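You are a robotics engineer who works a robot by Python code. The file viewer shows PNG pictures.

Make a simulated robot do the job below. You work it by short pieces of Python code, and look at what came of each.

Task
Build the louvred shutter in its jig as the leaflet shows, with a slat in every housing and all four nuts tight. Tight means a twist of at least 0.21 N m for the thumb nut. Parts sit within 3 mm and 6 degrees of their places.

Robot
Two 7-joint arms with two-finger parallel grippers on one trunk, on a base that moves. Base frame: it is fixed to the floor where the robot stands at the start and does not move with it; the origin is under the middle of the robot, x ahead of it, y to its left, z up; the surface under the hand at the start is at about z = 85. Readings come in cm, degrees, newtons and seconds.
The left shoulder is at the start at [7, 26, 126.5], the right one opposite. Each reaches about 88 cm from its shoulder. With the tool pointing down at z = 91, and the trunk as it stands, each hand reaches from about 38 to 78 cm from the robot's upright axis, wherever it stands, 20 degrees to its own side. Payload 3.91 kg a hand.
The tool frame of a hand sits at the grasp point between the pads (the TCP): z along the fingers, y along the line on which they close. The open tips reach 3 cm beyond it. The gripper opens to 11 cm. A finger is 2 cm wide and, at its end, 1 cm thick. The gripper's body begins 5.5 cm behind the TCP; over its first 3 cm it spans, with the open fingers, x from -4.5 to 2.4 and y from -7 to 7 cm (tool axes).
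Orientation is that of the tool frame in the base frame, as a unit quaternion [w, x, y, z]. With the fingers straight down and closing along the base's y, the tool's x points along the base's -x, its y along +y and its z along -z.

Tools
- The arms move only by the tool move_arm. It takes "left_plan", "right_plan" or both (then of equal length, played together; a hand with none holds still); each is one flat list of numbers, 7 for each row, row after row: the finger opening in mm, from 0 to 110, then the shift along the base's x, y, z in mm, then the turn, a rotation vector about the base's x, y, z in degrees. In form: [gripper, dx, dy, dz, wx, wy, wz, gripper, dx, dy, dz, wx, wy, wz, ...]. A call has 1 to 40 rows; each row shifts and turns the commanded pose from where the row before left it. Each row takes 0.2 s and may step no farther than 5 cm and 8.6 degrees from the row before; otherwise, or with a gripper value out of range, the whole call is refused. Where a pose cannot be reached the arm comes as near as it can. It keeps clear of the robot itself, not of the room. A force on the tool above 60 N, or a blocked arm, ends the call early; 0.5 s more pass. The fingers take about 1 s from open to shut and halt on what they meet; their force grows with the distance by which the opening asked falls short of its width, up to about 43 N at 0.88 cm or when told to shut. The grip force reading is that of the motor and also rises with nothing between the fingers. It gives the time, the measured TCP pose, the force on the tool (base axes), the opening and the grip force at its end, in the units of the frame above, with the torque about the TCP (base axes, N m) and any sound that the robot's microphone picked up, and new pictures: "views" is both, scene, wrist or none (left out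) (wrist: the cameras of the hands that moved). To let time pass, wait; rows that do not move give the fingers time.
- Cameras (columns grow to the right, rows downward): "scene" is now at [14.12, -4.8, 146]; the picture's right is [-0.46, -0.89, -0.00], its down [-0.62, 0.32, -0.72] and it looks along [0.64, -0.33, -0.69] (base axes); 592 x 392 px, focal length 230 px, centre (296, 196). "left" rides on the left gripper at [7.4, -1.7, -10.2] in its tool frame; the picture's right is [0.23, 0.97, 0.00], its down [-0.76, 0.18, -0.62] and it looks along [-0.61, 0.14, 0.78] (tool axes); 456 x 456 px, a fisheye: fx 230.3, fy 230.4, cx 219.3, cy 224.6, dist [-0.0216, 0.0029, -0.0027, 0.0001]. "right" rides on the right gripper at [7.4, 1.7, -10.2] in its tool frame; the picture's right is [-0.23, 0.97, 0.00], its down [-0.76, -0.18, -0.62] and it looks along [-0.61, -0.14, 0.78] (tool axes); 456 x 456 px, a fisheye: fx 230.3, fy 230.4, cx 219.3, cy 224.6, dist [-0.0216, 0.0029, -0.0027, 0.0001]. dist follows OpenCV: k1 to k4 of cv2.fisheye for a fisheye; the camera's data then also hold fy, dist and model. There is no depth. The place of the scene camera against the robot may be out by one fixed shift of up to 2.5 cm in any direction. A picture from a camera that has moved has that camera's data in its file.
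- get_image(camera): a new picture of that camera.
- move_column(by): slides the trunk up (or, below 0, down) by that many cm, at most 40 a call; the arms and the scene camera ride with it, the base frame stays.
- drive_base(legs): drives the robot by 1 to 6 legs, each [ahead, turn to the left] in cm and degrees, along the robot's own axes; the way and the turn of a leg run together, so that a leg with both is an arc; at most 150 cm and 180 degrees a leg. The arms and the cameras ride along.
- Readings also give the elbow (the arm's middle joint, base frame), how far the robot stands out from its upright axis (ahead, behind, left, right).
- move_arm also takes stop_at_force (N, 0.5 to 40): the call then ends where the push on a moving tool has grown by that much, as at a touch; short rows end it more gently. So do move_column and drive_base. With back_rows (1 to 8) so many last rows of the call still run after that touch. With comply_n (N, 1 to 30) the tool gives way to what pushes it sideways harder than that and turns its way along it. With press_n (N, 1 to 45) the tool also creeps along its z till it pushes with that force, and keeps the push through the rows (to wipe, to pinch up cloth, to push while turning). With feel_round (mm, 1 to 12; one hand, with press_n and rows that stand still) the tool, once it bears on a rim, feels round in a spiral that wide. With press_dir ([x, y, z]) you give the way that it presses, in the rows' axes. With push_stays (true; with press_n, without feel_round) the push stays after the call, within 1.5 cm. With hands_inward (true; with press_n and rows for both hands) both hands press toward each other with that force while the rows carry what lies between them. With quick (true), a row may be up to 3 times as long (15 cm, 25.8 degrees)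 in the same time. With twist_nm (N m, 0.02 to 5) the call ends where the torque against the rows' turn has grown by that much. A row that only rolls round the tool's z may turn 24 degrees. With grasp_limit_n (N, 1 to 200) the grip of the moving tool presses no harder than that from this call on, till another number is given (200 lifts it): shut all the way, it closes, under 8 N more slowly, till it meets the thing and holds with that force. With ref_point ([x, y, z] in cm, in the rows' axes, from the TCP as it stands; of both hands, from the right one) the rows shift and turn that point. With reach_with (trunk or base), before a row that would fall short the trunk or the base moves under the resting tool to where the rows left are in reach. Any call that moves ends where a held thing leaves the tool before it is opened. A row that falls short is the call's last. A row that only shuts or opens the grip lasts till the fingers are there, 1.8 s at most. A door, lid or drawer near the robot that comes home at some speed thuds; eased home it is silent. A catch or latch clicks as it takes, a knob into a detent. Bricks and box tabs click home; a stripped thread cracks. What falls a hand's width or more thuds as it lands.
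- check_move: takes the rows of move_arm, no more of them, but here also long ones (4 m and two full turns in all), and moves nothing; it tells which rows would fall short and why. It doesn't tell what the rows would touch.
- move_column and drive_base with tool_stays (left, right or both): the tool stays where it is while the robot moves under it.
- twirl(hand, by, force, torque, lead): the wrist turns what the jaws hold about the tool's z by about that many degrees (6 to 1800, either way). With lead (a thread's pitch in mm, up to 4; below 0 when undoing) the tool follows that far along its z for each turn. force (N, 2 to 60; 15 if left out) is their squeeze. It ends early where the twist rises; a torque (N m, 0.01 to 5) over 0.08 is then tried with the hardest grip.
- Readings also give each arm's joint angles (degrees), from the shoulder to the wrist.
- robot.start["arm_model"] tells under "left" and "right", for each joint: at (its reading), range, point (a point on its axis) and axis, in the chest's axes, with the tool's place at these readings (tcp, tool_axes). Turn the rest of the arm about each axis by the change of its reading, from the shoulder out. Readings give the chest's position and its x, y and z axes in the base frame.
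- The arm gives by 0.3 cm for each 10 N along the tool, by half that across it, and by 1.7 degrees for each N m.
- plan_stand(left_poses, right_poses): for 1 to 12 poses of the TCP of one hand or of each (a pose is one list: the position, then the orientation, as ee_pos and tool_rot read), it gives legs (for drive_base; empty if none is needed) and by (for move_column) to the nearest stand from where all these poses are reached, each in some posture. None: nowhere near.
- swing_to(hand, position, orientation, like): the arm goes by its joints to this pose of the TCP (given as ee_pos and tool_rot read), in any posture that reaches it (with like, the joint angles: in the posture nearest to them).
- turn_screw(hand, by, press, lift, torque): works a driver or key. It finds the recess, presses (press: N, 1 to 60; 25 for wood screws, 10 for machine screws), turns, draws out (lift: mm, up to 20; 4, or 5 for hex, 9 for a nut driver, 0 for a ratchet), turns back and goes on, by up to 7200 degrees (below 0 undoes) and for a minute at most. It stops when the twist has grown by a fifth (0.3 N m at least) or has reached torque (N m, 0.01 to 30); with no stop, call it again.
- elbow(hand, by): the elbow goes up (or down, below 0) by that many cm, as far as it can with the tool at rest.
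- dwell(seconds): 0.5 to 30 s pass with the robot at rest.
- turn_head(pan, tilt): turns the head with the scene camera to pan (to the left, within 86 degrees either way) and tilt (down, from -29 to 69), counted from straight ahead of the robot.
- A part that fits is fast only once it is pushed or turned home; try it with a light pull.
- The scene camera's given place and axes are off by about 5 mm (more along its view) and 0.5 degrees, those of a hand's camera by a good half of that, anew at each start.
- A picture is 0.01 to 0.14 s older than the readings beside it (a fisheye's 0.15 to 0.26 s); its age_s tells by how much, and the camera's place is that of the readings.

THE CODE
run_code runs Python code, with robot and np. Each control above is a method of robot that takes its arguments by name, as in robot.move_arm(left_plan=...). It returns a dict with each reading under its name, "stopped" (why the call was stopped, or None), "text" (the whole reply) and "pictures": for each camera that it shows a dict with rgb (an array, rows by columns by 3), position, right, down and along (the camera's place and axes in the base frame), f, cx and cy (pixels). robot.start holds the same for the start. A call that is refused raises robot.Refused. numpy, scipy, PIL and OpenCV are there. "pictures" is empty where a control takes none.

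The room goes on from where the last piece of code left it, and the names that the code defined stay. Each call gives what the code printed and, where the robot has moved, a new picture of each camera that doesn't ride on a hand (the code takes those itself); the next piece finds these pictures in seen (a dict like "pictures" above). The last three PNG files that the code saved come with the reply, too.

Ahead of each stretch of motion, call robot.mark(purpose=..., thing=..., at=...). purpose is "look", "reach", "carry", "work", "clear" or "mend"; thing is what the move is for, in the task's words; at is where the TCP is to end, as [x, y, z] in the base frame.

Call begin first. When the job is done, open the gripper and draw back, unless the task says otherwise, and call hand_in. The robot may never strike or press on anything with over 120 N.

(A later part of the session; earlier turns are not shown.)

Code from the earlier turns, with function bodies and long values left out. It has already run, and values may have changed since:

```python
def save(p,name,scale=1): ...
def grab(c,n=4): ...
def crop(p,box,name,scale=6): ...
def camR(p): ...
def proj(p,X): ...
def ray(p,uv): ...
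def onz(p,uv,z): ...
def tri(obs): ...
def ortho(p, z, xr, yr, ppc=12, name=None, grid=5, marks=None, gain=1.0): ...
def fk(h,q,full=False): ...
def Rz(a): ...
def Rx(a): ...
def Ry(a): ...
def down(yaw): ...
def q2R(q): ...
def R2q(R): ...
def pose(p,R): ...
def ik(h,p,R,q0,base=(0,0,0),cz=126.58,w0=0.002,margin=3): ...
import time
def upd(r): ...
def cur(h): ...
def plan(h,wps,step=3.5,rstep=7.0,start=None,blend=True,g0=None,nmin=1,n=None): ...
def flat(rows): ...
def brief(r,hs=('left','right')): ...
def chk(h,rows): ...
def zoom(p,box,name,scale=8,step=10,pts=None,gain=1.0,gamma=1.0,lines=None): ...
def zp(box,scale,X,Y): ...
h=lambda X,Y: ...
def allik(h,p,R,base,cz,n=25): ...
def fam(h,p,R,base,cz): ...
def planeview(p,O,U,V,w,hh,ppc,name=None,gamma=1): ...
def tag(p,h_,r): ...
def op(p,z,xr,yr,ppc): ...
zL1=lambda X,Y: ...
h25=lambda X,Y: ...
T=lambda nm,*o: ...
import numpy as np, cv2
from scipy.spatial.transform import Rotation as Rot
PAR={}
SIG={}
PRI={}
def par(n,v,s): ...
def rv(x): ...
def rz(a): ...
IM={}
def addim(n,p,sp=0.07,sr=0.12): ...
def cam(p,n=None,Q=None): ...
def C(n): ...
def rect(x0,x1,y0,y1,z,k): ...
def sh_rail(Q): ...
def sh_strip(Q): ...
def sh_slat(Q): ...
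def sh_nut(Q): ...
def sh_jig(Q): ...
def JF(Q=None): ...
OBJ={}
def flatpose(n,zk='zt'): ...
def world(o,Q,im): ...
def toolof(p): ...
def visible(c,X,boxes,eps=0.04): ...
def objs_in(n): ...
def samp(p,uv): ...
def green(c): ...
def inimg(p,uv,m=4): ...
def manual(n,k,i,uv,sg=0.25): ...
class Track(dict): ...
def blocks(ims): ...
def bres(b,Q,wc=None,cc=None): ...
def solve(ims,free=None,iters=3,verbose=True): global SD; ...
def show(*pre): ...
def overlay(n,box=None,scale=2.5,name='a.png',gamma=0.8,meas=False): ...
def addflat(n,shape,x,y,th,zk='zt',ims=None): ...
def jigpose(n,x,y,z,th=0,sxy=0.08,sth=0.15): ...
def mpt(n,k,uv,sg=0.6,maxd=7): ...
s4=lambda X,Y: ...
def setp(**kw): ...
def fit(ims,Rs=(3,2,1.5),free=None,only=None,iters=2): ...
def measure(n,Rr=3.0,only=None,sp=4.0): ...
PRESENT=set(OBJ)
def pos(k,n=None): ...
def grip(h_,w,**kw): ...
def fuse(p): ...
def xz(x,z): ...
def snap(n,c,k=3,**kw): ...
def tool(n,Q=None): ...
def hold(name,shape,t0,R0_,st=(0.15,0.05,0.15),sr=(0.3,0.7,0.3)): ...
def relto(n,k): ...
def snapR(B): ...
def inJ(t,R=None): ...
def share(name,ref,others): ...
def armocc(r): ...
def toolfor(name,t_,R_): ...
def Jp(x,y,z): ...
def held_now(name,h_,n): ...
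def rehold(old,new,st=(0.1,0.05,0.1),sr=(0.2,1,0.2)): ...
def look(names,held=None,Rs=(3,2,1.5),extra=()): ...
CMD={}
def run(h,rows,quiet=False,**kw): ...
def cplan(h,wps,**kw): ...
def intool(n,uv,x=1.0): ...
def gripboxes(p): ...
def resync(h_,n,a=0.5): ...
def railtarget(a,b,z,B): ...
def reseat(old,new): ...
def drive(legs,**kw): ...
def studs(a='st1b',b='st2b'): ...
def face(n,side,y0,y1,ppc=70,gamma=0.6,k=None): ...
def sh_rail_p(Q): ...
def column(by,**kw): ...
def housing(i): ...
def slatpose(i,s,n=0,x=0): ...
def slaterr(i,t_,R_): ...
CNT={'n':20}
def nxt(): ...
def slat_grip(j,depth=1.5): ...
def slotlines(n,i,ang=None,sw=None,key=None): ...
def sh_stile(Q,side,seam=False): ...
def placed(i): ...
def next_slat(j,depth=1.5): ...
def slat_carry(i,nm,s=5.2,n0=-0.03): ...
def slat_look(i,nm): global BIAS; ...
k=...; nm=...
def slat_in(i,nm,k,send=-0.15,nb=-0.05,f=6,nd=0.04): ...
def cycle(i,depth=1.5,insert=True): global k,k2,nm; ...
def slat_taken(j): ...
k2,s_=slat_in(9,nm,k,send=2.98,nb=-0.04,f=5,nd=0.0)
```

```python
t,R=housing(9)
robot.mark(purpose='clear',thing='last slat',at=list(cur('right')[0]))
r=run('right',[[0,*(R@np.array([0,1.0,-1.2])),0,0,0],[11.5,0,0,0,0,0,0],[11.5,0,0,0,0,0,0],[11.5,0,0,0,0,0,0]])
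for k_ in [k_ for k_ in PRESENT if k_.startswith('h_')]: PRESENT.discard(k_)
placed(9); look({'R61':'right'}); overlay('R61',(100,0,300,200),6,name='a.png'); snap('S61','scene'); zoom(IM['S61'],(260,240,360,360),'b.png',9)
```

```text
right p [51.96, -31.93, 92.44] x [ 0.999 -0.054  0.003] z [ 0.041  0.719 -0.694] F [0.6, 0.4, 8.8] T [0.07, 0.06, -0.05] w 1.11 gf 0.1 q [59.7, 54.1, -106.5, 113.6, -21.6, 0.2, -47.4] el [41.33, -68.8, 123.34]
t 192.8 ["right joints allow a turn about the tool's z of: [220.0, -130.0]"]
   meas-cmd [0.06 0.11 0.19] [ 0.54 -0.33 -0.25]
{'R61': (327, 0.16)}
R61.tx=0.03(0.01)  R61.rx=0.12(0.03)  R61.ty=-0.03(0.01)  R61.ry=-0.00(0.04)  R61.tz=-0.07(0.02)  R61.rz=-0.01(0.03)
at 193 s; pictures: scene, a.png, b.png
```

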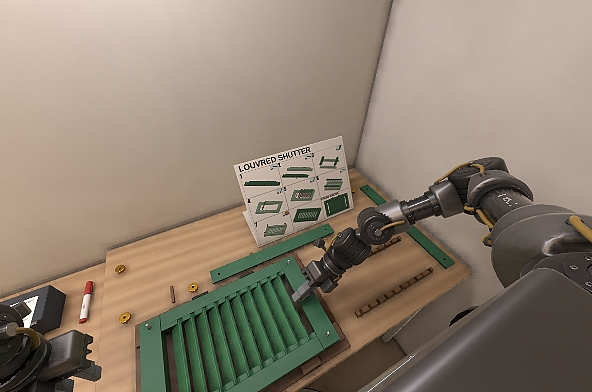

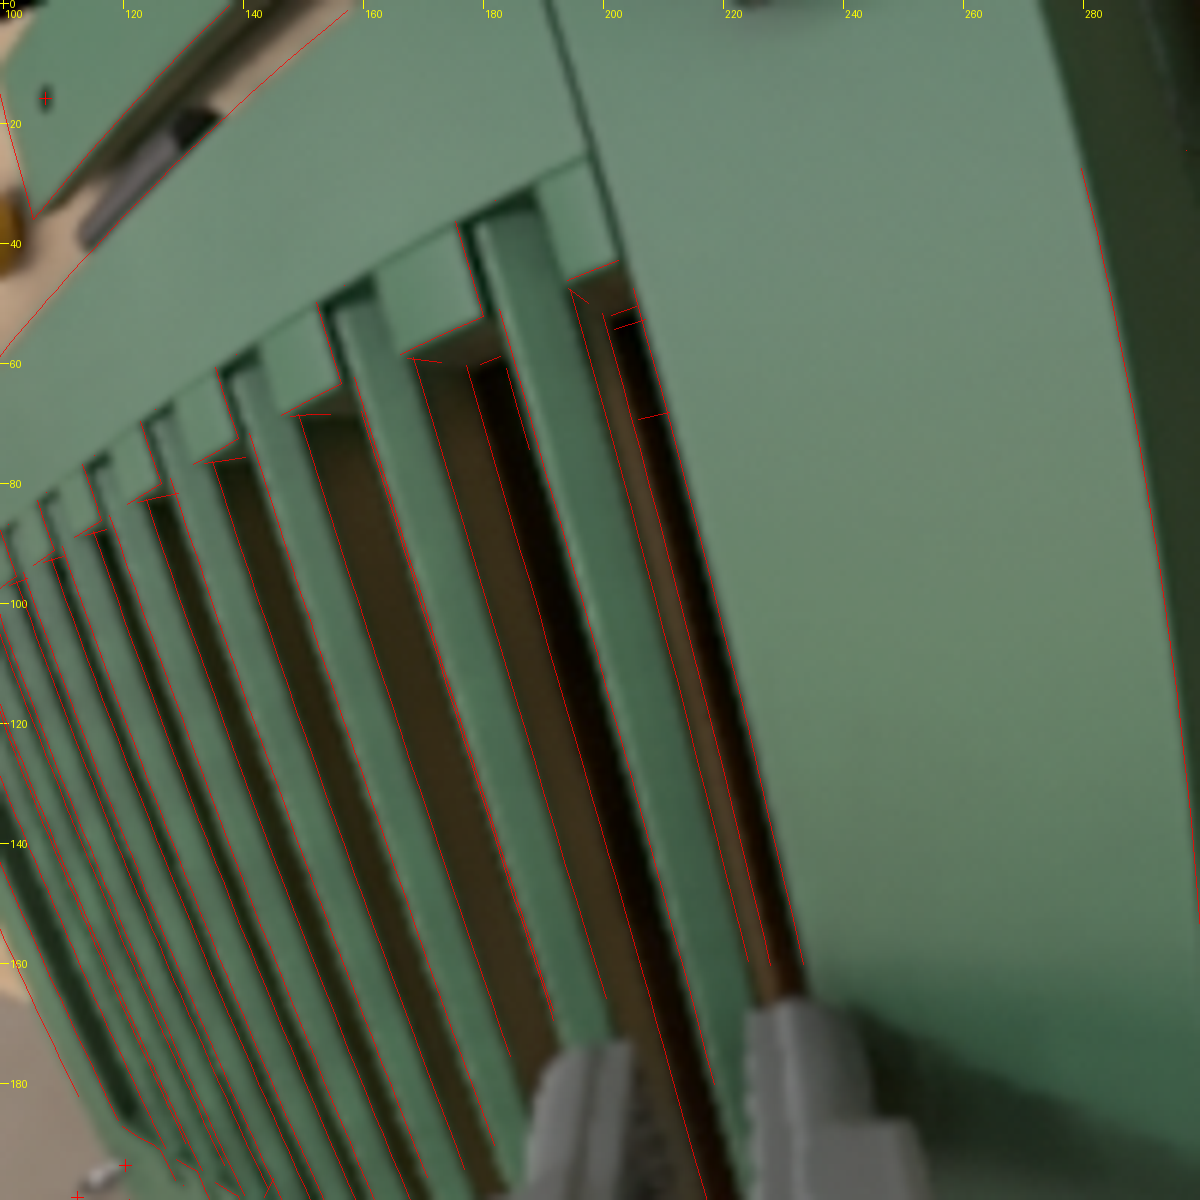

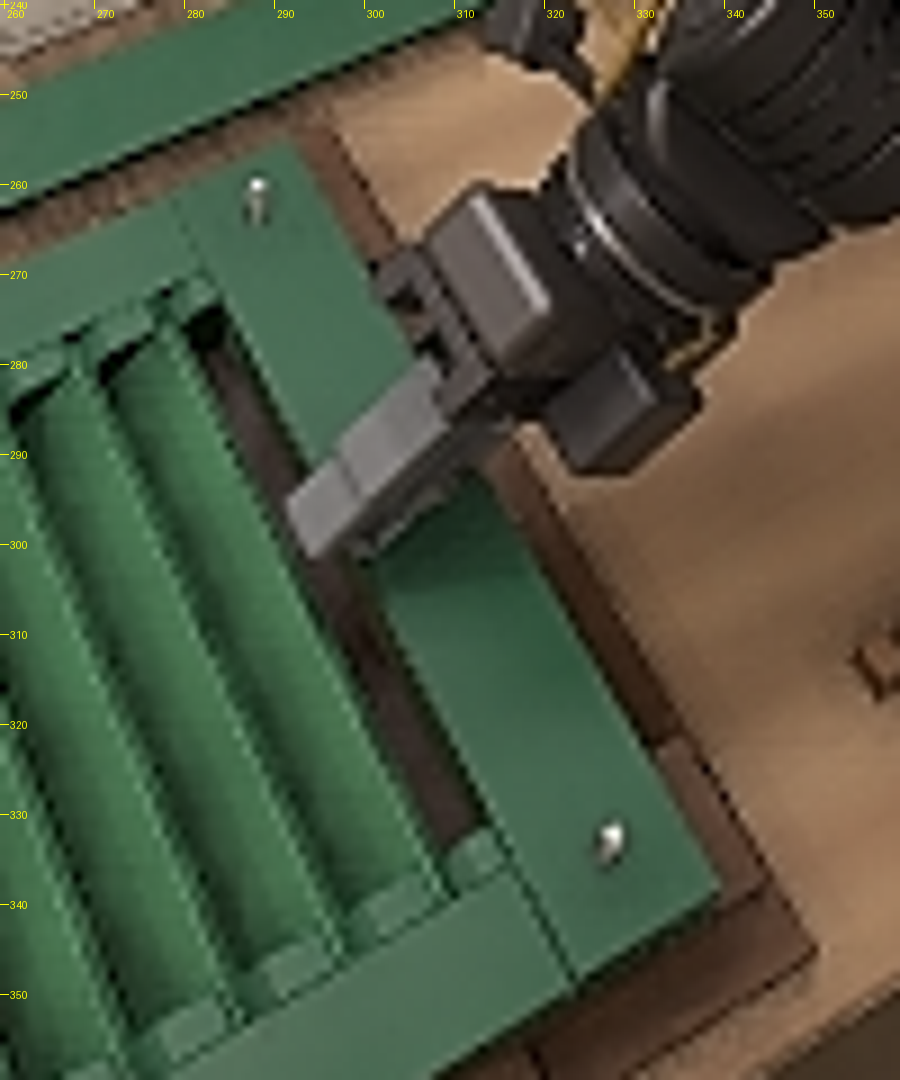

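```python
par('cs1.rx',1.0,1.5); par('cs1.ry',0,0.5); par('cs2.rx',0,0.5)
OBJ['cs1']['pose']=lambda Q,im=None:(np.array([Q['cs1.x'],Q['cs1.y'],Q['zs1']]),rz(Q['cs1.th'])@rv([Q['cs1.rx'],Q['cs1.ry'],0]))
OBJ['cs2']['pose']=lambda Q,im=None:(np.array([Q['cs2.x'],Q['cs2.y'],Q['zs2']]),rz(Q['cs2.th'])@rv([Q['cs2.rx'],0,0]))
def sh_strip(Q):
    W=Q['Wc']/2; L=Q['Lc']/2; H=Q['Hc']; E=rect(-W,W,-L,L,0,'g')+rect(-W,W,-L,L,-H,'gb')
    return E,[((-W,-L,-H),(W,L,0))],[((0,e*Q['sy']/2,0),'hole',0.35) for e in (1,-1)]
OBJ['cs1']['shape']=sh_strip; OBJ['cs2']['shape']=sh_strip
sub=['L0','L2','L3','L4','L10','L15','L16','L19','R0','R1','R2','R8','R9','R14','R17','R40','R43','R46','R49','R50','S1','S2','S8','S15']
t0=time.time(); fit(sub,(2,1.5),free=lambda q:q.startswith(('cs1.','cs2.','zs1','zs2','Hc','Hn','nA.','nB.','nC.')) or q.split('.')[0] in sub); print(time.time()-t0)
show('cs','zs','Hc','Hn','nA','nB','nC')
overlay('L4',(320,0,456,200),6,name='a.png'); overlay('R49',name='b.png'); overlay('R46',name='c.png')
```

```text
{'L0': (379, 0.23), 'L2': (506, 0.16), 'L3': (520, 0.14), 'L4': (413, 0.18), 'L10': (493, 0.14), 'L15': (220, 0.2), 'L16': (95, 0.11), 'L19': (778, 0.25), 'R0': (1007, 0.16), 'R1': (727, 0.16), 'R2': (939, 0.18), 'R8': (928, 0.18), 'R9': (702, 0.15), 'R14': (1267, 0.13), 'R17': (1175, 0.16), 'R40': (579, 0.2), 'R43': (508, 0.21), 'R46': (398, 0.17), 'R49': (274, 0.21), 'R50': (430, 0.25), 'S1': (1033, 0.12), 'S2': (1304, 0.09), 'S8': (1169, 0.09), 'S15': (704, 0.1)}
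11.316151857376099
Hc=0.70(0.02)  Hn=1.39(0.01)  zs1=86.56(0.02)  zs2=85.82(0.04)  zsl=88.97(0.00)  cs1.x=71.28(0.01)  cs1.y=-33.21(0.01)  cs1.th=-3.74(0.03)  cs2.x=59.64(0.02)  cs2.y=-82.24(0.03)  cs2.th=87.69(0.10)  nA.x=73.21(0.02)  nA.y=13.40(0.02)  nB.x=72.52(0.01)  nB.y=-5.11(0.01)  nC.x=90.68(0.03)  nC.y=14.08(0.02)  cs1.rx=-0.04(0.05)  cs1.ry=0.06(0.18)  cs2.rx=-0.13(0.12)
at 193 s; pictures: a.png, b.png, c.png
```

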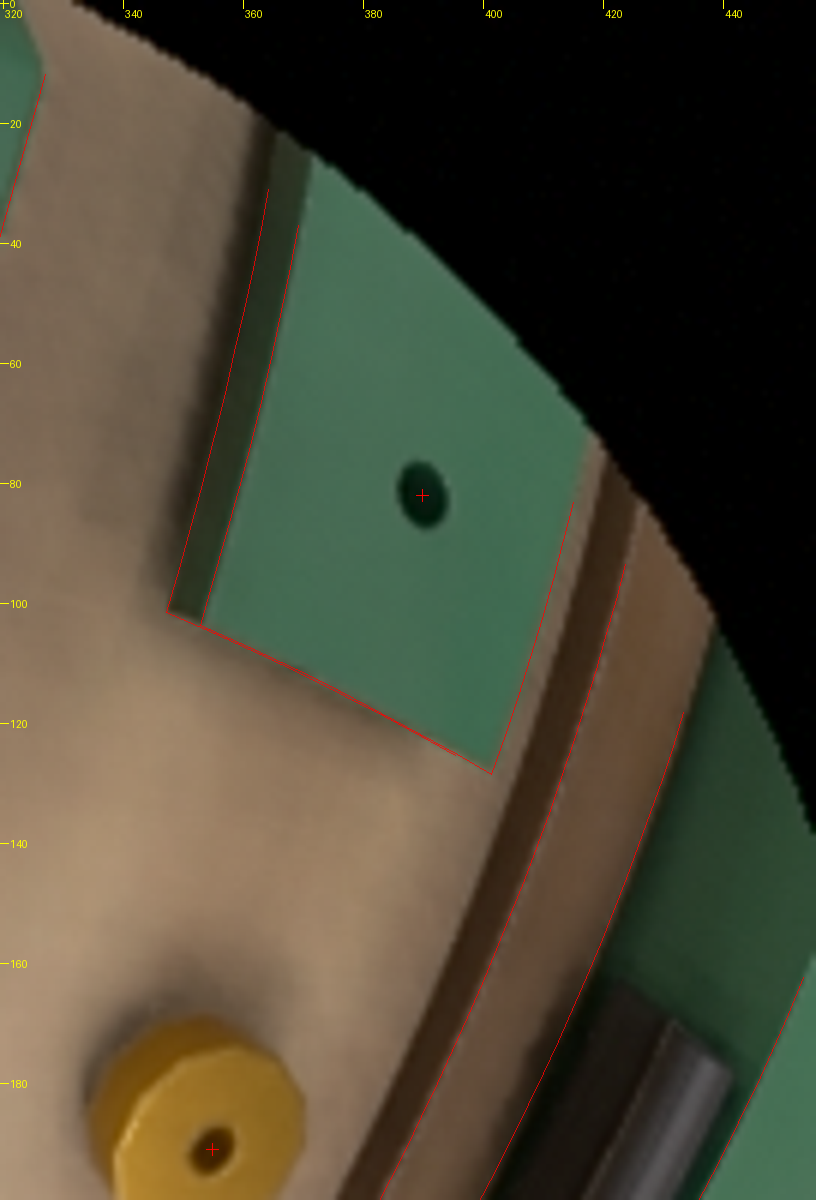

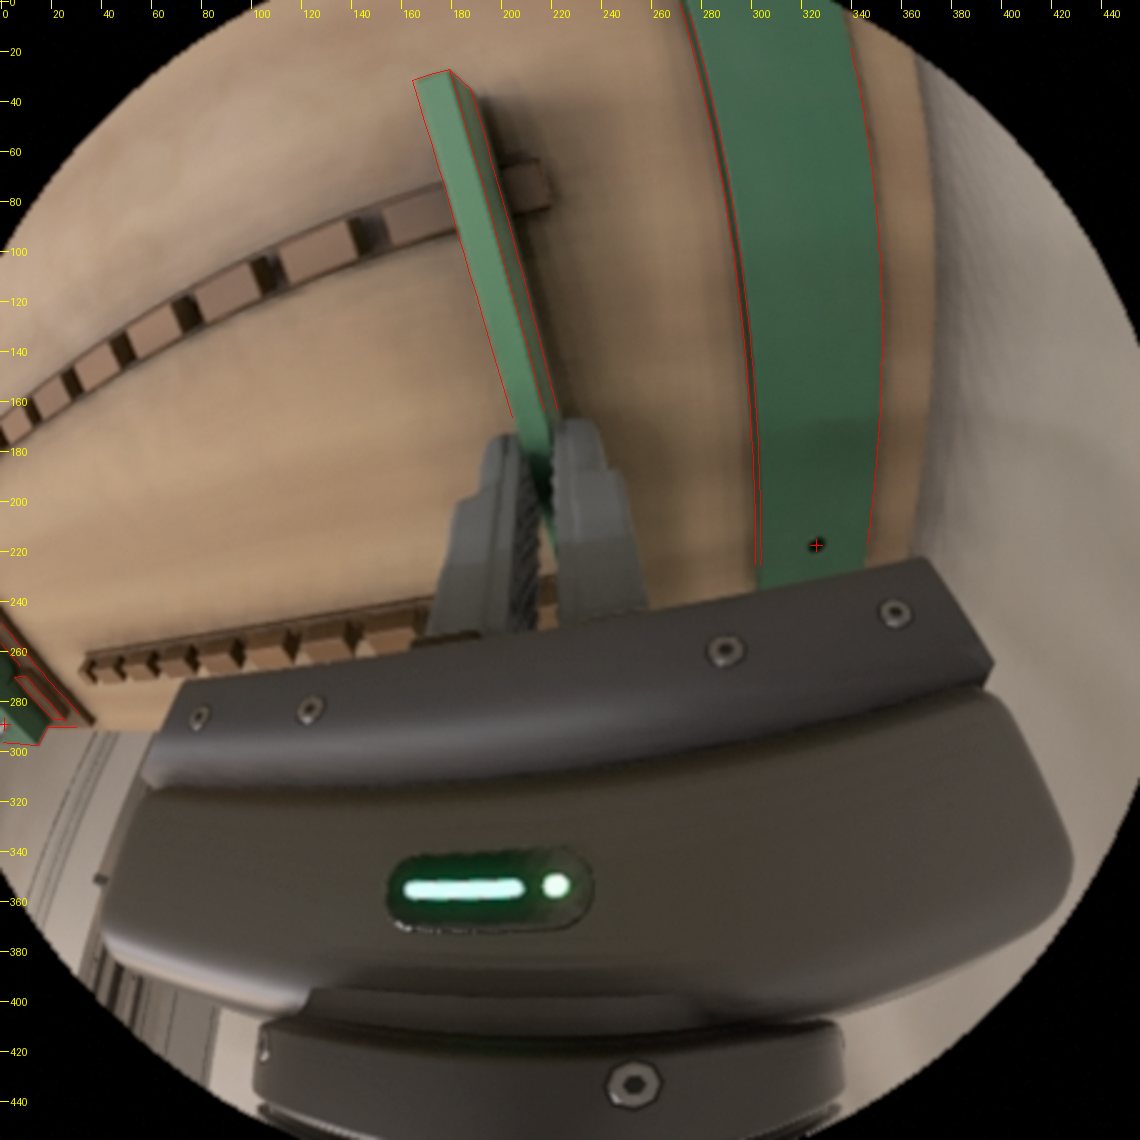

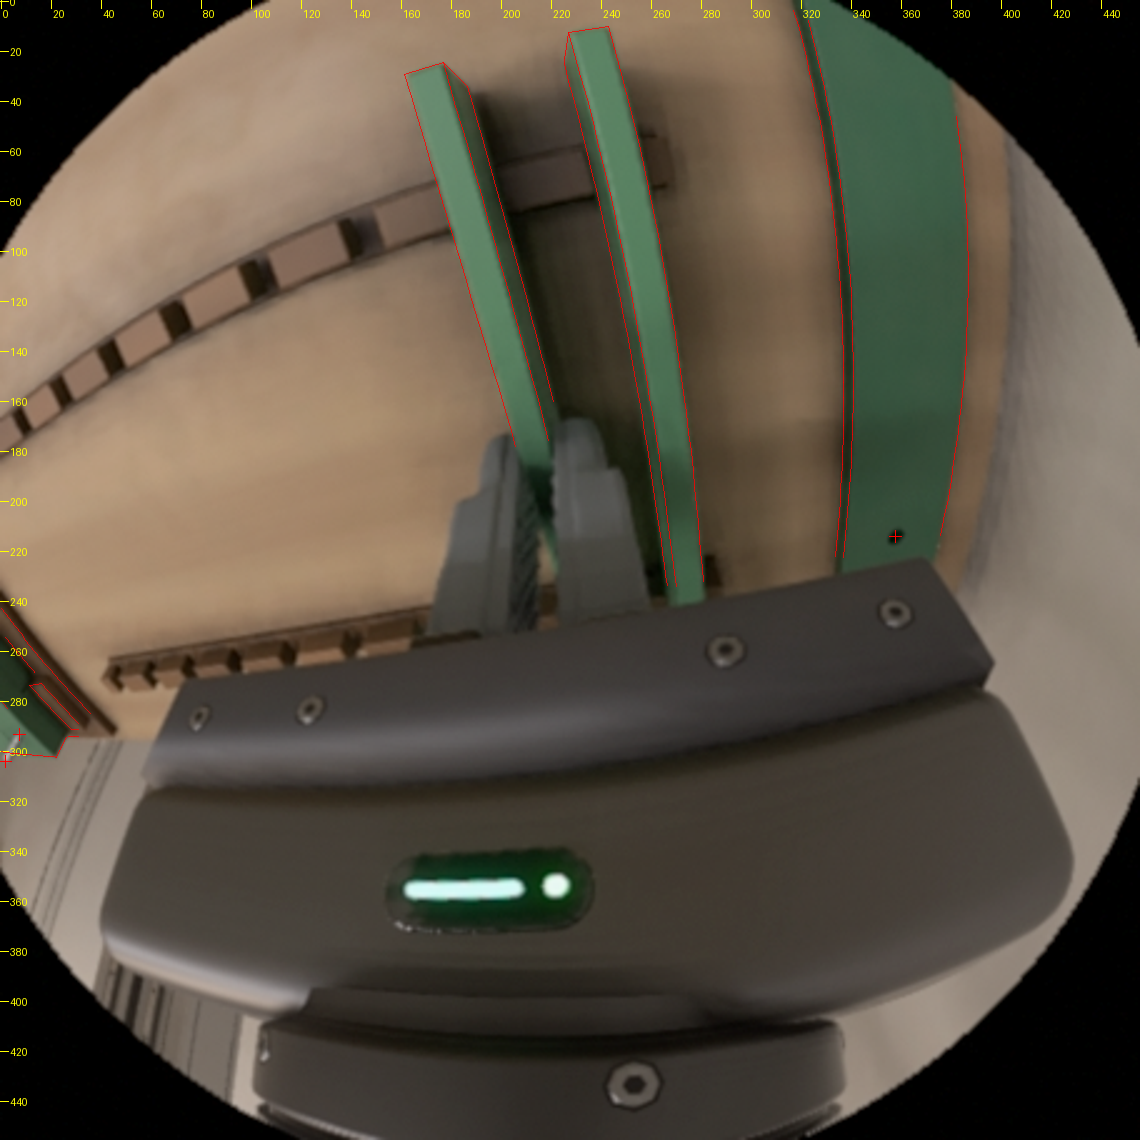

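```python
print('table right edge',[np.round(onz(C('R49'),h25(*u),84.95),1).tolist() for u in [(916,60),(930,200),(933,330),(922,480),(912,550)]])
im=ortho(C('R0'),0,(-30,36),(-95,-78),12).astype(float).sum(-1); 
for x in (30,20,10,0,-10,-20):
    j=int((36-x)*12); pr=im[j-12:j+12].mean(0); print(x,'dark line at y',round(-78-(np.argmin(pr[30:170])+30.5)/12,2))
ortho(C('R0'),0,(-30,40),(-100,-70),12,'b.png')
setp(Hc=0.8); SIG['Hc']=0.01
t_,R_=pos('cs1'); g=t_+[0,0,2.2]; yawc=PAR['cs1.th']+90
p,R=CMD['right']
rows=cplan('right',[(p-R[:,2]*3+[0,0,0.6],None,20),((60,-36,99),Rx(12)@down(140),45),(g+[-1.2,0,9],down(yawc),55),(g+[-0.2,0,5.5],down(yawc),55)],rstep=7.5)
c=chk('right',np.vstack([rows,[[55,0,0,-55,0,0,0]]]))
if 'every row' in c['text']:
    robot.mark(purpose='reach',thing='first cover strip',at=list(g)); r=run('right',rows)
    look({'R62':'right','L62':'left','S62':'scene'},extra=('cs1.',)); overlay('R62',name='a.png')
```

```text
table right edge [[56.4, -87.3, 85.0], [51.6, -86.8, 85.0], [47.1, -86.6, 85.0], [41.0, -86.5, 85.0], [37.4, -86.4, 85.0]]
30 dark line at y -86.79
20 dark line at y -86.29
10 dark line at y -85.71
0 dark line at y -85.21
-10 dark line at y -84.62
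-20 dark line at y -84.21
check: every row is in reach
right p [71.02, -33.24, 94.33] x [-0.064 -0.998  0.003] z [ 0.006 -0.003 -1.   ] F [-0.1, 0.0, 0.5] T [0.03, -0.02, -0.01] w 5.51 gf 0.1 q [80.7, 19.5, -106.9, 78.4, -68.6, -5.1, 60.4] el [57.58, -50.43, 129.73]
t 196.9 ["right joints allow a turn about the tool's z of: [120.0, -250.0]"]
   meas-cmd [-0.06 -0.03  0.07] [-0.17 -0.32  0.1 ]
{'R62': (301, 0.32), 'L62': (496, 0.25), 'S62': (435, 0.13)}
cs1.x=71.27(0.01)  cs1.y=-33.20(0.04)  cs1.th=-3.77(0.07)  cs1.rx=0.03(0.15)  cs1.ry=0.15(0.46)  R62.tx=0.04(0.02)  R62.rx=-0.17(0.08)  R62.ty=0.09(0.03)  R62.ry=0.10(0.06)  R62.tz=-0.15(0.03)  R62.rz=0.03(0.05)
at 197 s; pictures: scene, b.png, a.png
```

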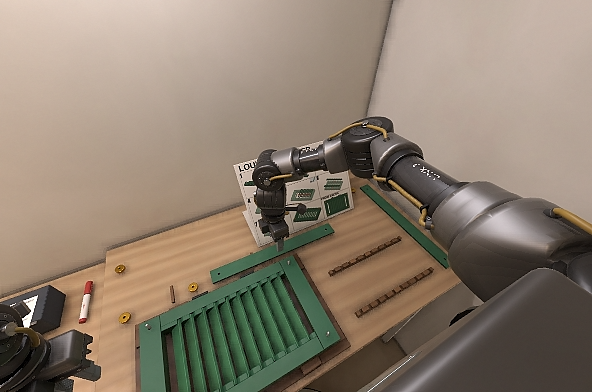

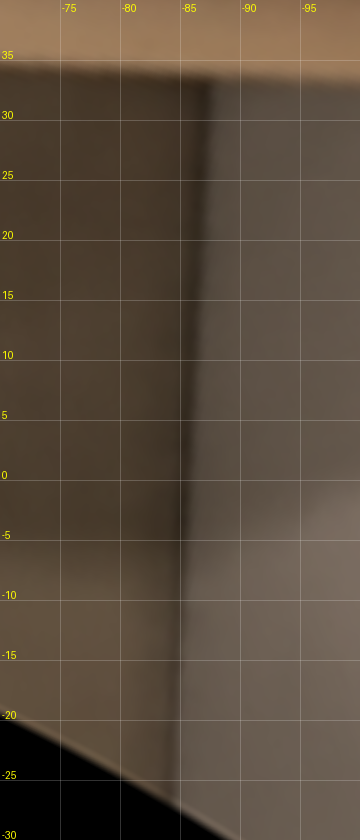

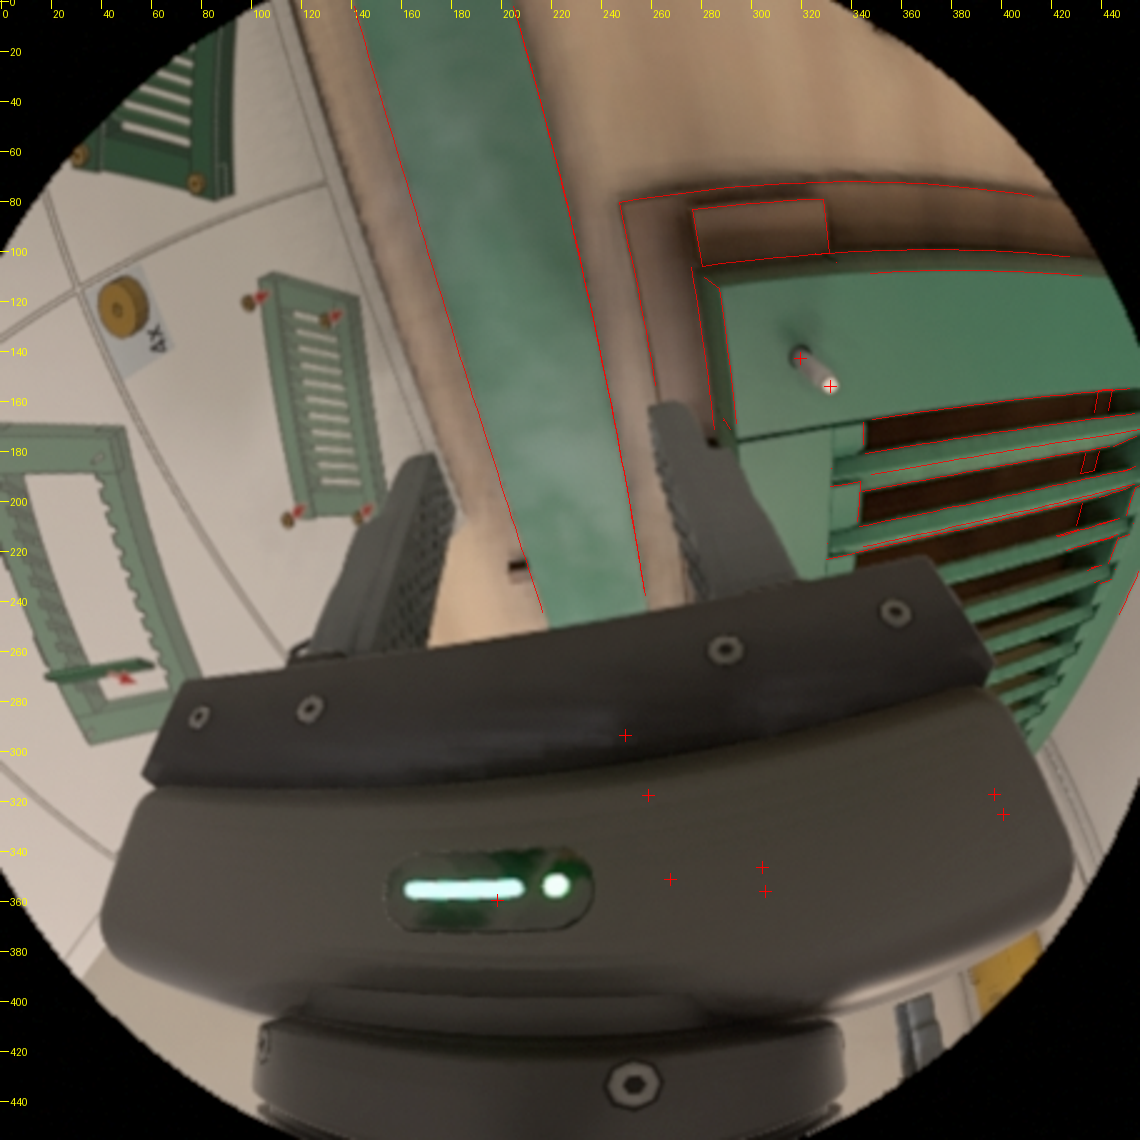

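```python
resync('right','R62',0.7)
t_,R_=pos('cs1'); g=t_+[0,0,2.17]
rows=cplan('right',[(g+[0,0,3],down(yawc),54),(g,down(yawc),54)],step=2.0)
r=run('right',np.vstack([rows,[[0,0,0,0,0,0,0]]]))
def strip_taken(k,nm,c='right'):
    PRESENT.discard(k); n='%s%d'%(c[0].upper(),nxt()); snap(n,c); fit([n],(3,1.5),free=lambda q:q.startswith(n+'.')); a,B=relto(n,k); print(np.round(a,2),np.round(np.degrees(Rot.from_matrix(B@snapR(B).T).as_rotvec()),2))
    hold(nm,sh_strip,[a[0],0,a[2]],snapR(B),st=(0.06,0.025,0.05),sr=(0.3,0.2,0.12)); OBJ[nm]['ims'].add(n)
    fit([n],(4,2.5,1.5),free=lambda q:q.startswith((n+'.',nm+'.'))); show(n+'.',nm+'.'); return n
CNT['n']=62
n=strip_taken('cs1','h_c1'); overlay(n,name='a.png')
```

```text
right p [71.19, -33.05, 88.95] x [-0.064 -0.998  0.001] z [ 0.007 -0.002 -1.   ] F [-0.3, -0.4, 1.1] T [0.06, 0.0, 0.08] w 4.39 gf 42.9 q [75.2, 16.8, -108.7, 70.2, -63.6, -6.2, 55.4] el [56.86, -48.36, 125.9]
t 199.0 ["right joints allow a turn about the tool's z of: [130.0, -250.0]"]
   meas-cmd [-0.08  0.15  0.22] [-0.09 -0.4   0.1 ]
{'R63': (116, 0.36)}
[0.07 0.02 2.31] [-0.77 -0.28  0.04]
{'R63': (258, 0.3)}
R63.tx=0.00(0.02)  R63.rx=-0.18(0.10)  R63.ty=0.01(0.02)  R63.ry=-0.21(0.09)  R63.tz=-0.07(0.03)  R63.rz=-0.12(0.08)  h_c1.x=0.07(0.06)  h_c1.rx=-0.05(0.29)  h_c1.y=-0.01(0.01)  h_c1.ry=-0.08(0.17)  h_c1.z=2.31(0.03)  h_c1.rz=0.12(0.06)
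at 199 s; pictures: scene, a.png
```

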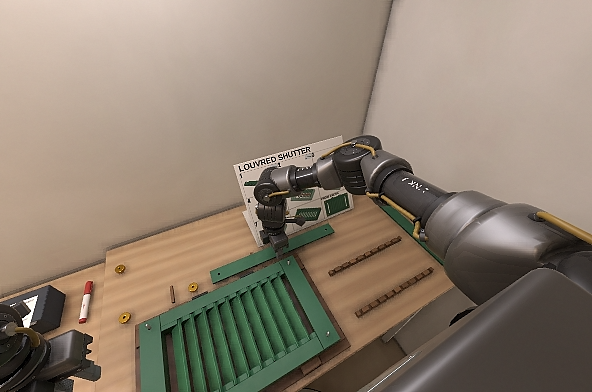

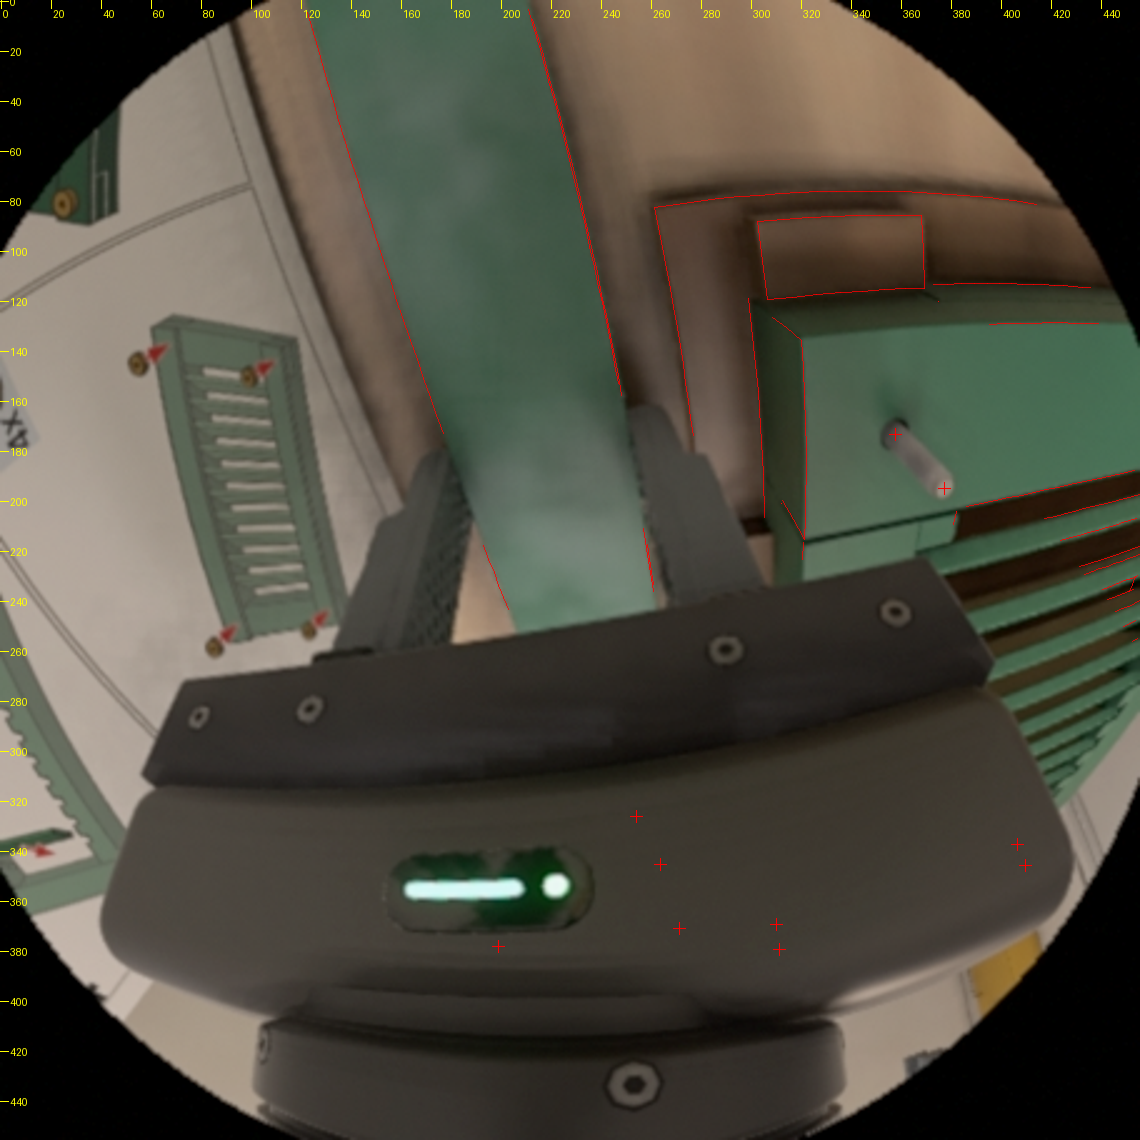

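```python
CMD['right'][1]=rv([-0.05,-0.3,0.05])@CMD['right'][1]; resync('right',n,0.7)
reseat('st1c','st1d'); reseat('st2c','st2d')
for a,b in (('st1c','st1d'),('st2c','st2d')):
    for q in ('.x','.y','.th'): PAR[b+q]=PRI[b+q]=PAR[a+q]; SIG[b+q]=0.03 if q!='.th' else 0.05
S_=studs('st1d','st2d'); print({k_:inJ(v) for k_,v in S_.items()})
def striptarget(a,b,z):
    m=(a+b)/2; d=a-b; return np.array([m[0],m[1],PAR['zj']+z]),rz(np.degrees(np.arctan2(d[1],d[0]))-90)
t1,R1_=toolfor('h_c1',*striptarget(S_['FL'],S_['FR'],7.0)); print(t1,R1_[:,0])
p=CMD['right'][0]
rows=cplan('right',[(p+[-0.3,0,5],None),(p+[-2,3,9],None),(t1+[0,-2,3.5],R1_),(t1+[0,0,2.2],R1_),(t1,R1_)])
c=chk('right',rows)
if 'every row' in c['text']:
    robot.mark(purpose='carry',thing='first cover strip',at=list(t1-[0,0,2.8])); r=run('right',rows)
    rehold('h_c1','h_c1b',st=(0.08,0.025,0.05),sr=(0.3,0.6,0.12))
    look({'R64':'right','L64':'left','S64':'scene'},'h_c1b',extra=('st1d',))
    X=world(OBJ['h_c1b'],PAR,'R64')[4]; S_=studs('st1d','st2d'); print('holes-studs L,R',inJ(X[0])-inJ(S_['FL']),inJ(X[1])-inJ(S_['FR']))
    overlay('R64',name='a.png'); overlay('L64',(240,0,400,130),8,name='b.png'); overlay('S64',(120,220,330,350),6.5,name='c.png')
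```

```text
{'FL': array([11.26, 20.03,  5.59]), 'FR': array([ 11.38, -19.97,   5.59]), 'NL': array([-11.3 ,  19.96,   5.59]), 'NR': array([-11.18, -20.04,   5.59])}
[ 64.18698427 -13.44196509  95.16933348] [-0.04900565 -0.99879748  0.00142929]
check: every row is in reach
right p [64.3, -13.38, 95.1] x [-0.048 -0.999  0.003] z [-0.    -0.003 -1.   ] F [0.4, 0.6, -1.1] T [0.01, 0.0, 0.0] w 4.39 gf 42.6 q [80.9, -4.5, -109.5, 78.3, -69.9, -5.2, 83.7] el [58.86, -34.46, 130.03]
t 201.5 ["right joints allow a turn about the tool's z of: [90.0, -270.0]"]
   meas-cmd [ 0.11  0.06 -0.07] [-0.08  0.05  0.05]
{'R64': (182, 0.2), 'L64': (435, 0.29), 'S64': (340, 0.21)}
st1d.x=0.19(0.01)  st1d.y=0.03(0.03)  st1d.th=-0.08(0.04)  h_c1b.x=0.19(0.03)  h_c1b.rx=0.25(0.29)  h_c1b.y=0.03(0.01)  h_c1b.ry=-0.22(0.16)  h_c1b.z=2.30(0.03)  h_c1b.rz=-0.19(0.06)  R64.tx=0.12(0.03)  R64.rx=-0.04(0.08)  R64.ty=0.10(0.03)  R64.ry=-0.02(0.09)  R64.tz=0.09(0.03)  R64.rz=0.31(0.06)
in jig frame (array([11.47,  0.06,  7.04]), array([ 0.14, -0.21,  0.69]))
holes-studs L,R [-0.23  0.02  1.5 ] [0.3  0.03 1.4 ]
at 202 s; pictures: scene, a.png, b.png, c.png
```

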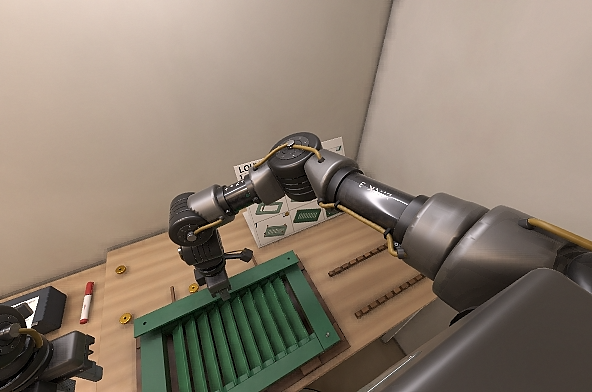

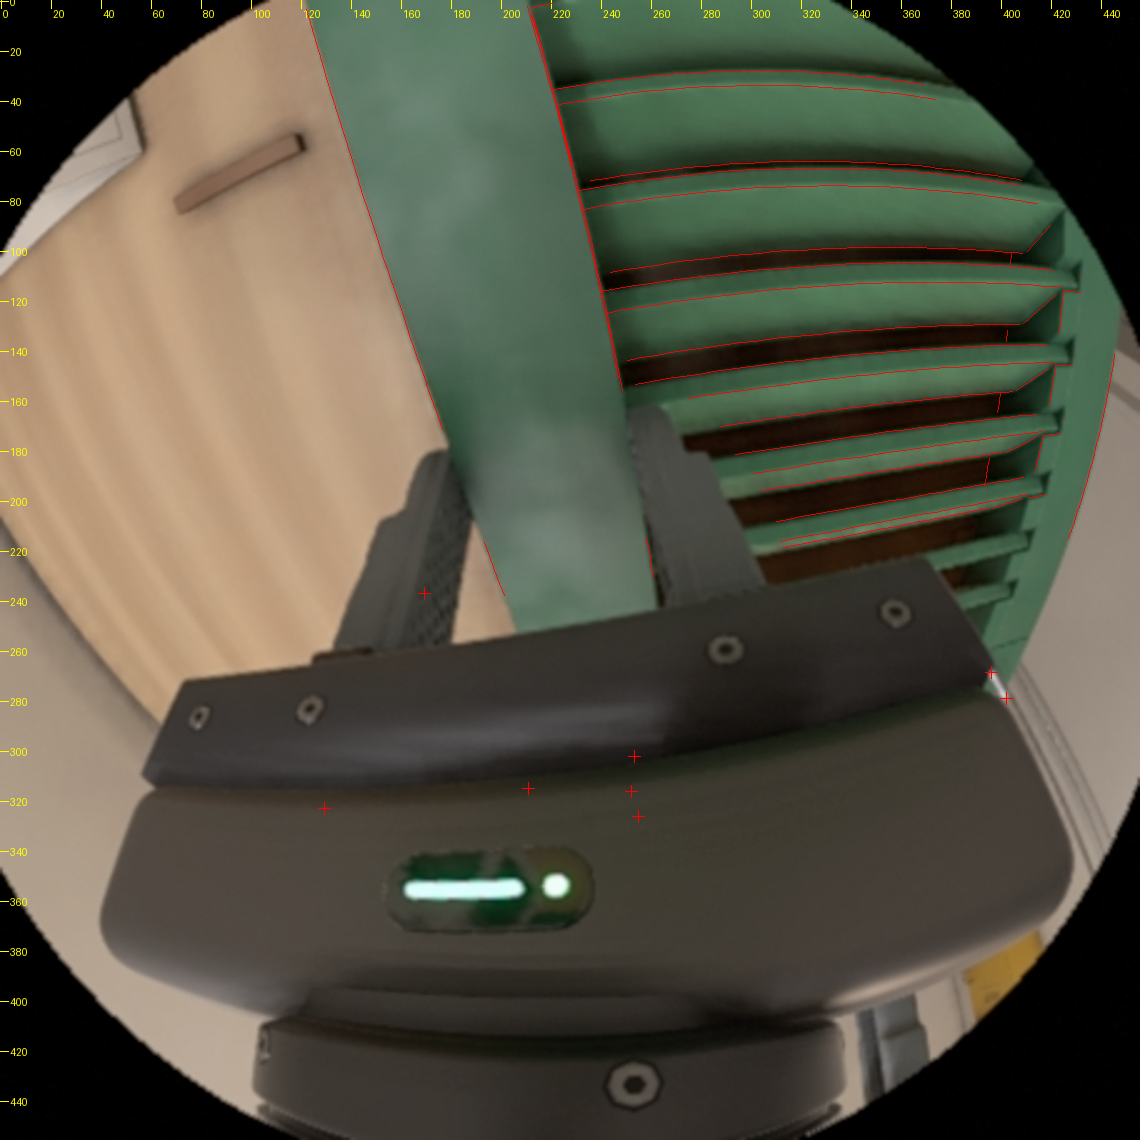

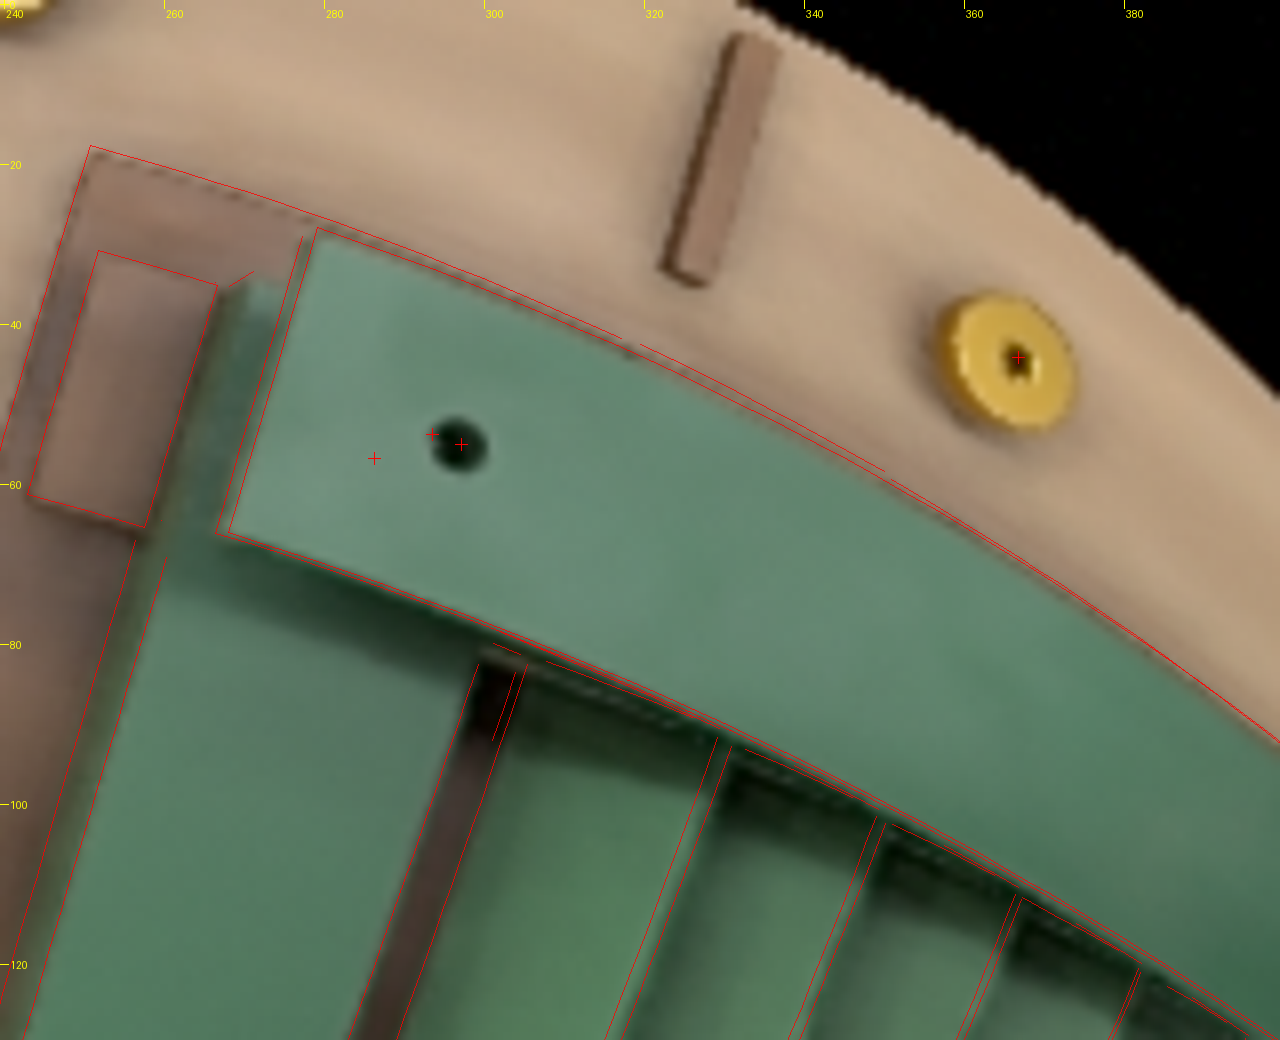

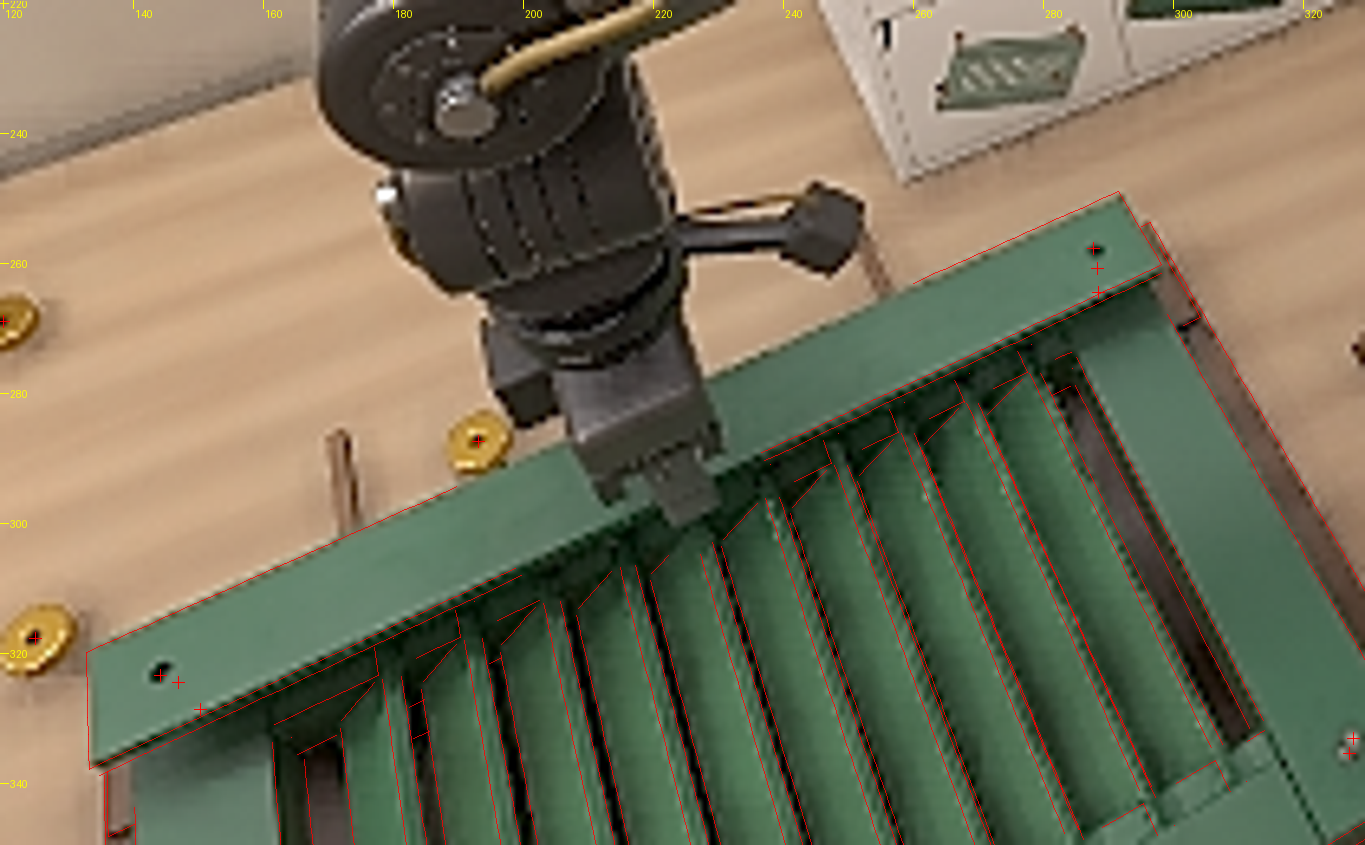

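```python
def blob(n,uv,rad=3.5,bright=False):
    p=IM[n]; c=np.array(uv,float); gy,gx=np.mgrid[-1:1.01:.08,-1:1.01:.08]; off=np.stack([gx,gy],-1); rr=np.hypot(gx,gy)
    for it in range(3):
        G=c+off*rad; I=samp(p,G); I=I[...,2] if bright else -I[...,1]; bg=np.median(I[(rr>0.8)&(rr<=1)]); hi=I[rr<=1].max()
        w=np.clip(I-bg-(hi-bg)*(0.6 if bright else 0.4),0,None)*(rr<=1); c=(G*w[...,None]).sum((0,1))/w.sum()
    return c
for q in ('.x','.y','.th'): PAR['st1d'+q]=PAR['st1c'+q]
for n_ in ('R64','L64','S64'): OBJ['st1d']['ims'].discard(n_)
S_=studs('st1d','st2d')
for n_,key in (('L62','FL'),('S62','FL'),('S62','FR'),('R62','FR'),('R63','FR'),('R50','FR'),('L19','FL')):
    p=C(n_); uv=blob(n_,proj(p,S_[key]),4.5 if n_[0]!='S' else 2.5,True); print(n_,key,inJ(onz(p,uv,S_[key][2])),'model',inJ(S_[key]))
for n_,ref,i,key in (('L64','L62',0,'FL'),('S64','S62',0,'FL'),('S64','S62',1,'FR')):
    X=world(OBJ['h_c1b'],PAR,'R64')[4]; uv=blob(n_,proj(C(n_),X[i]),6 if n_[0]!='S' else 3)
    print(n_,key,'hole',[inJ(onz(C(ref),uv,PAR['zj']+z)).tolist() for z in (6.9,7.0,7.1)])
Xl=tri([(C('L62'),blob('L64',proj(C('L64'),X[0]),6)),(C('S62'),blob('S64',proj(C('S64'),X[0]),3))]); print('left hole triangulated',inJ(Xl[0]),Xl[1])
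for i in range(10): OBJ['ps%d'%i]['mute']=False
for q in 'xyz': PAR['R64.t'+q]=0; PAR['R64.r'+q]=0
for q in 'xyz':
    for a,b in (('L64','L62'),('S64','S62')): PAR[a+'.t'+q]=PAR[b+'.t'+q]; PAR[a+'.r'+q]=PAR[b+'.r'+q]
fit(['R64','L64','S64'],(2,1.5),free=lambda q:q.startswith(('R64.','h_c1b.'))); show('R64.','h_c1b.')
X=world(OBJ['h_c1b'],PAR,'R64')[4]; print(inJ(*pos('h_c1b','R64')),'holes-studs L,R',inJ(X[0])-inJ(S_['FL']),inJ(X[1])-inJ(S_['FR']))
```

```text
L62 FL [11.2  20.09  5.59] model [11.26 20.03  5.59]
S62 FL [11.2  20.02  5.59] model [11.26 20.03  5.59]
S62 FR [ 10.84 -19.65   5.59] model [ 11.38 -19.97   5.59]
R62 FR [ 11.39 -19.99   5.59] model [ 11.38 -19.97   5.59]
R63 FR [ 11.38 -19.98   5.59] model [ 11.38 -19.97   5.59]
R50 FR [ 11.33 -20.07   5.59] model [ 11.38 -19.97   5.59]
L19 FL [11.23 20.06  5.59] model [11.26 20.03  5.59]
L64 FL hole [[11.26, 20.0, 6.9], [11.25, 20.02, 7.0], [11.23, 20.05, 7.1]]
S64 FL hole [[11.12, 19.91, 6.9], [11.07, 19.87, 7.0], [11.02, 19.83, 7.1]]
S64 FR hole [[11.19, -19.89, 6.9], [11.14, -19.86, 7.0], [11.08, -19.84, 7.1]]
left hole triangulated [11.26 19.96  6.72] [array([-0.3,  0.2]), array([ 0.1, -0.2])]
{'R64': (751, 0.44), 'L64': (754, 0.58), 'S64': (695, 0.26)}
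h_c1b.x=0.28(0.02)  h_c1b.rx=0.10(0.29)  h_c1b.y=0.01(0.01)  h_c1b.ry=-0.28(0.14)  h_c1b.z=2.26(0.03)  h_c1b.rz=-0.07(0.05)  R64.tx=-0.05(0.03)  R64.rx=-0.11(0.07)  R64.ty=0.15(0.02)  R64.ry=-0.04(0.06)  R64.tz=-0.01(0.02)  R64.rz=0.03(0.04)
(array([ 1.137e+01, -1.000e-02,  6.980e+00]), array([ 0.13, -0.09,  0.29])) holes-studs L,R [ 0.01 -0.04  1.43] [ 0.09 -0.04  1.34]
at 202 s; pictures: none, as the robot has not moved
```

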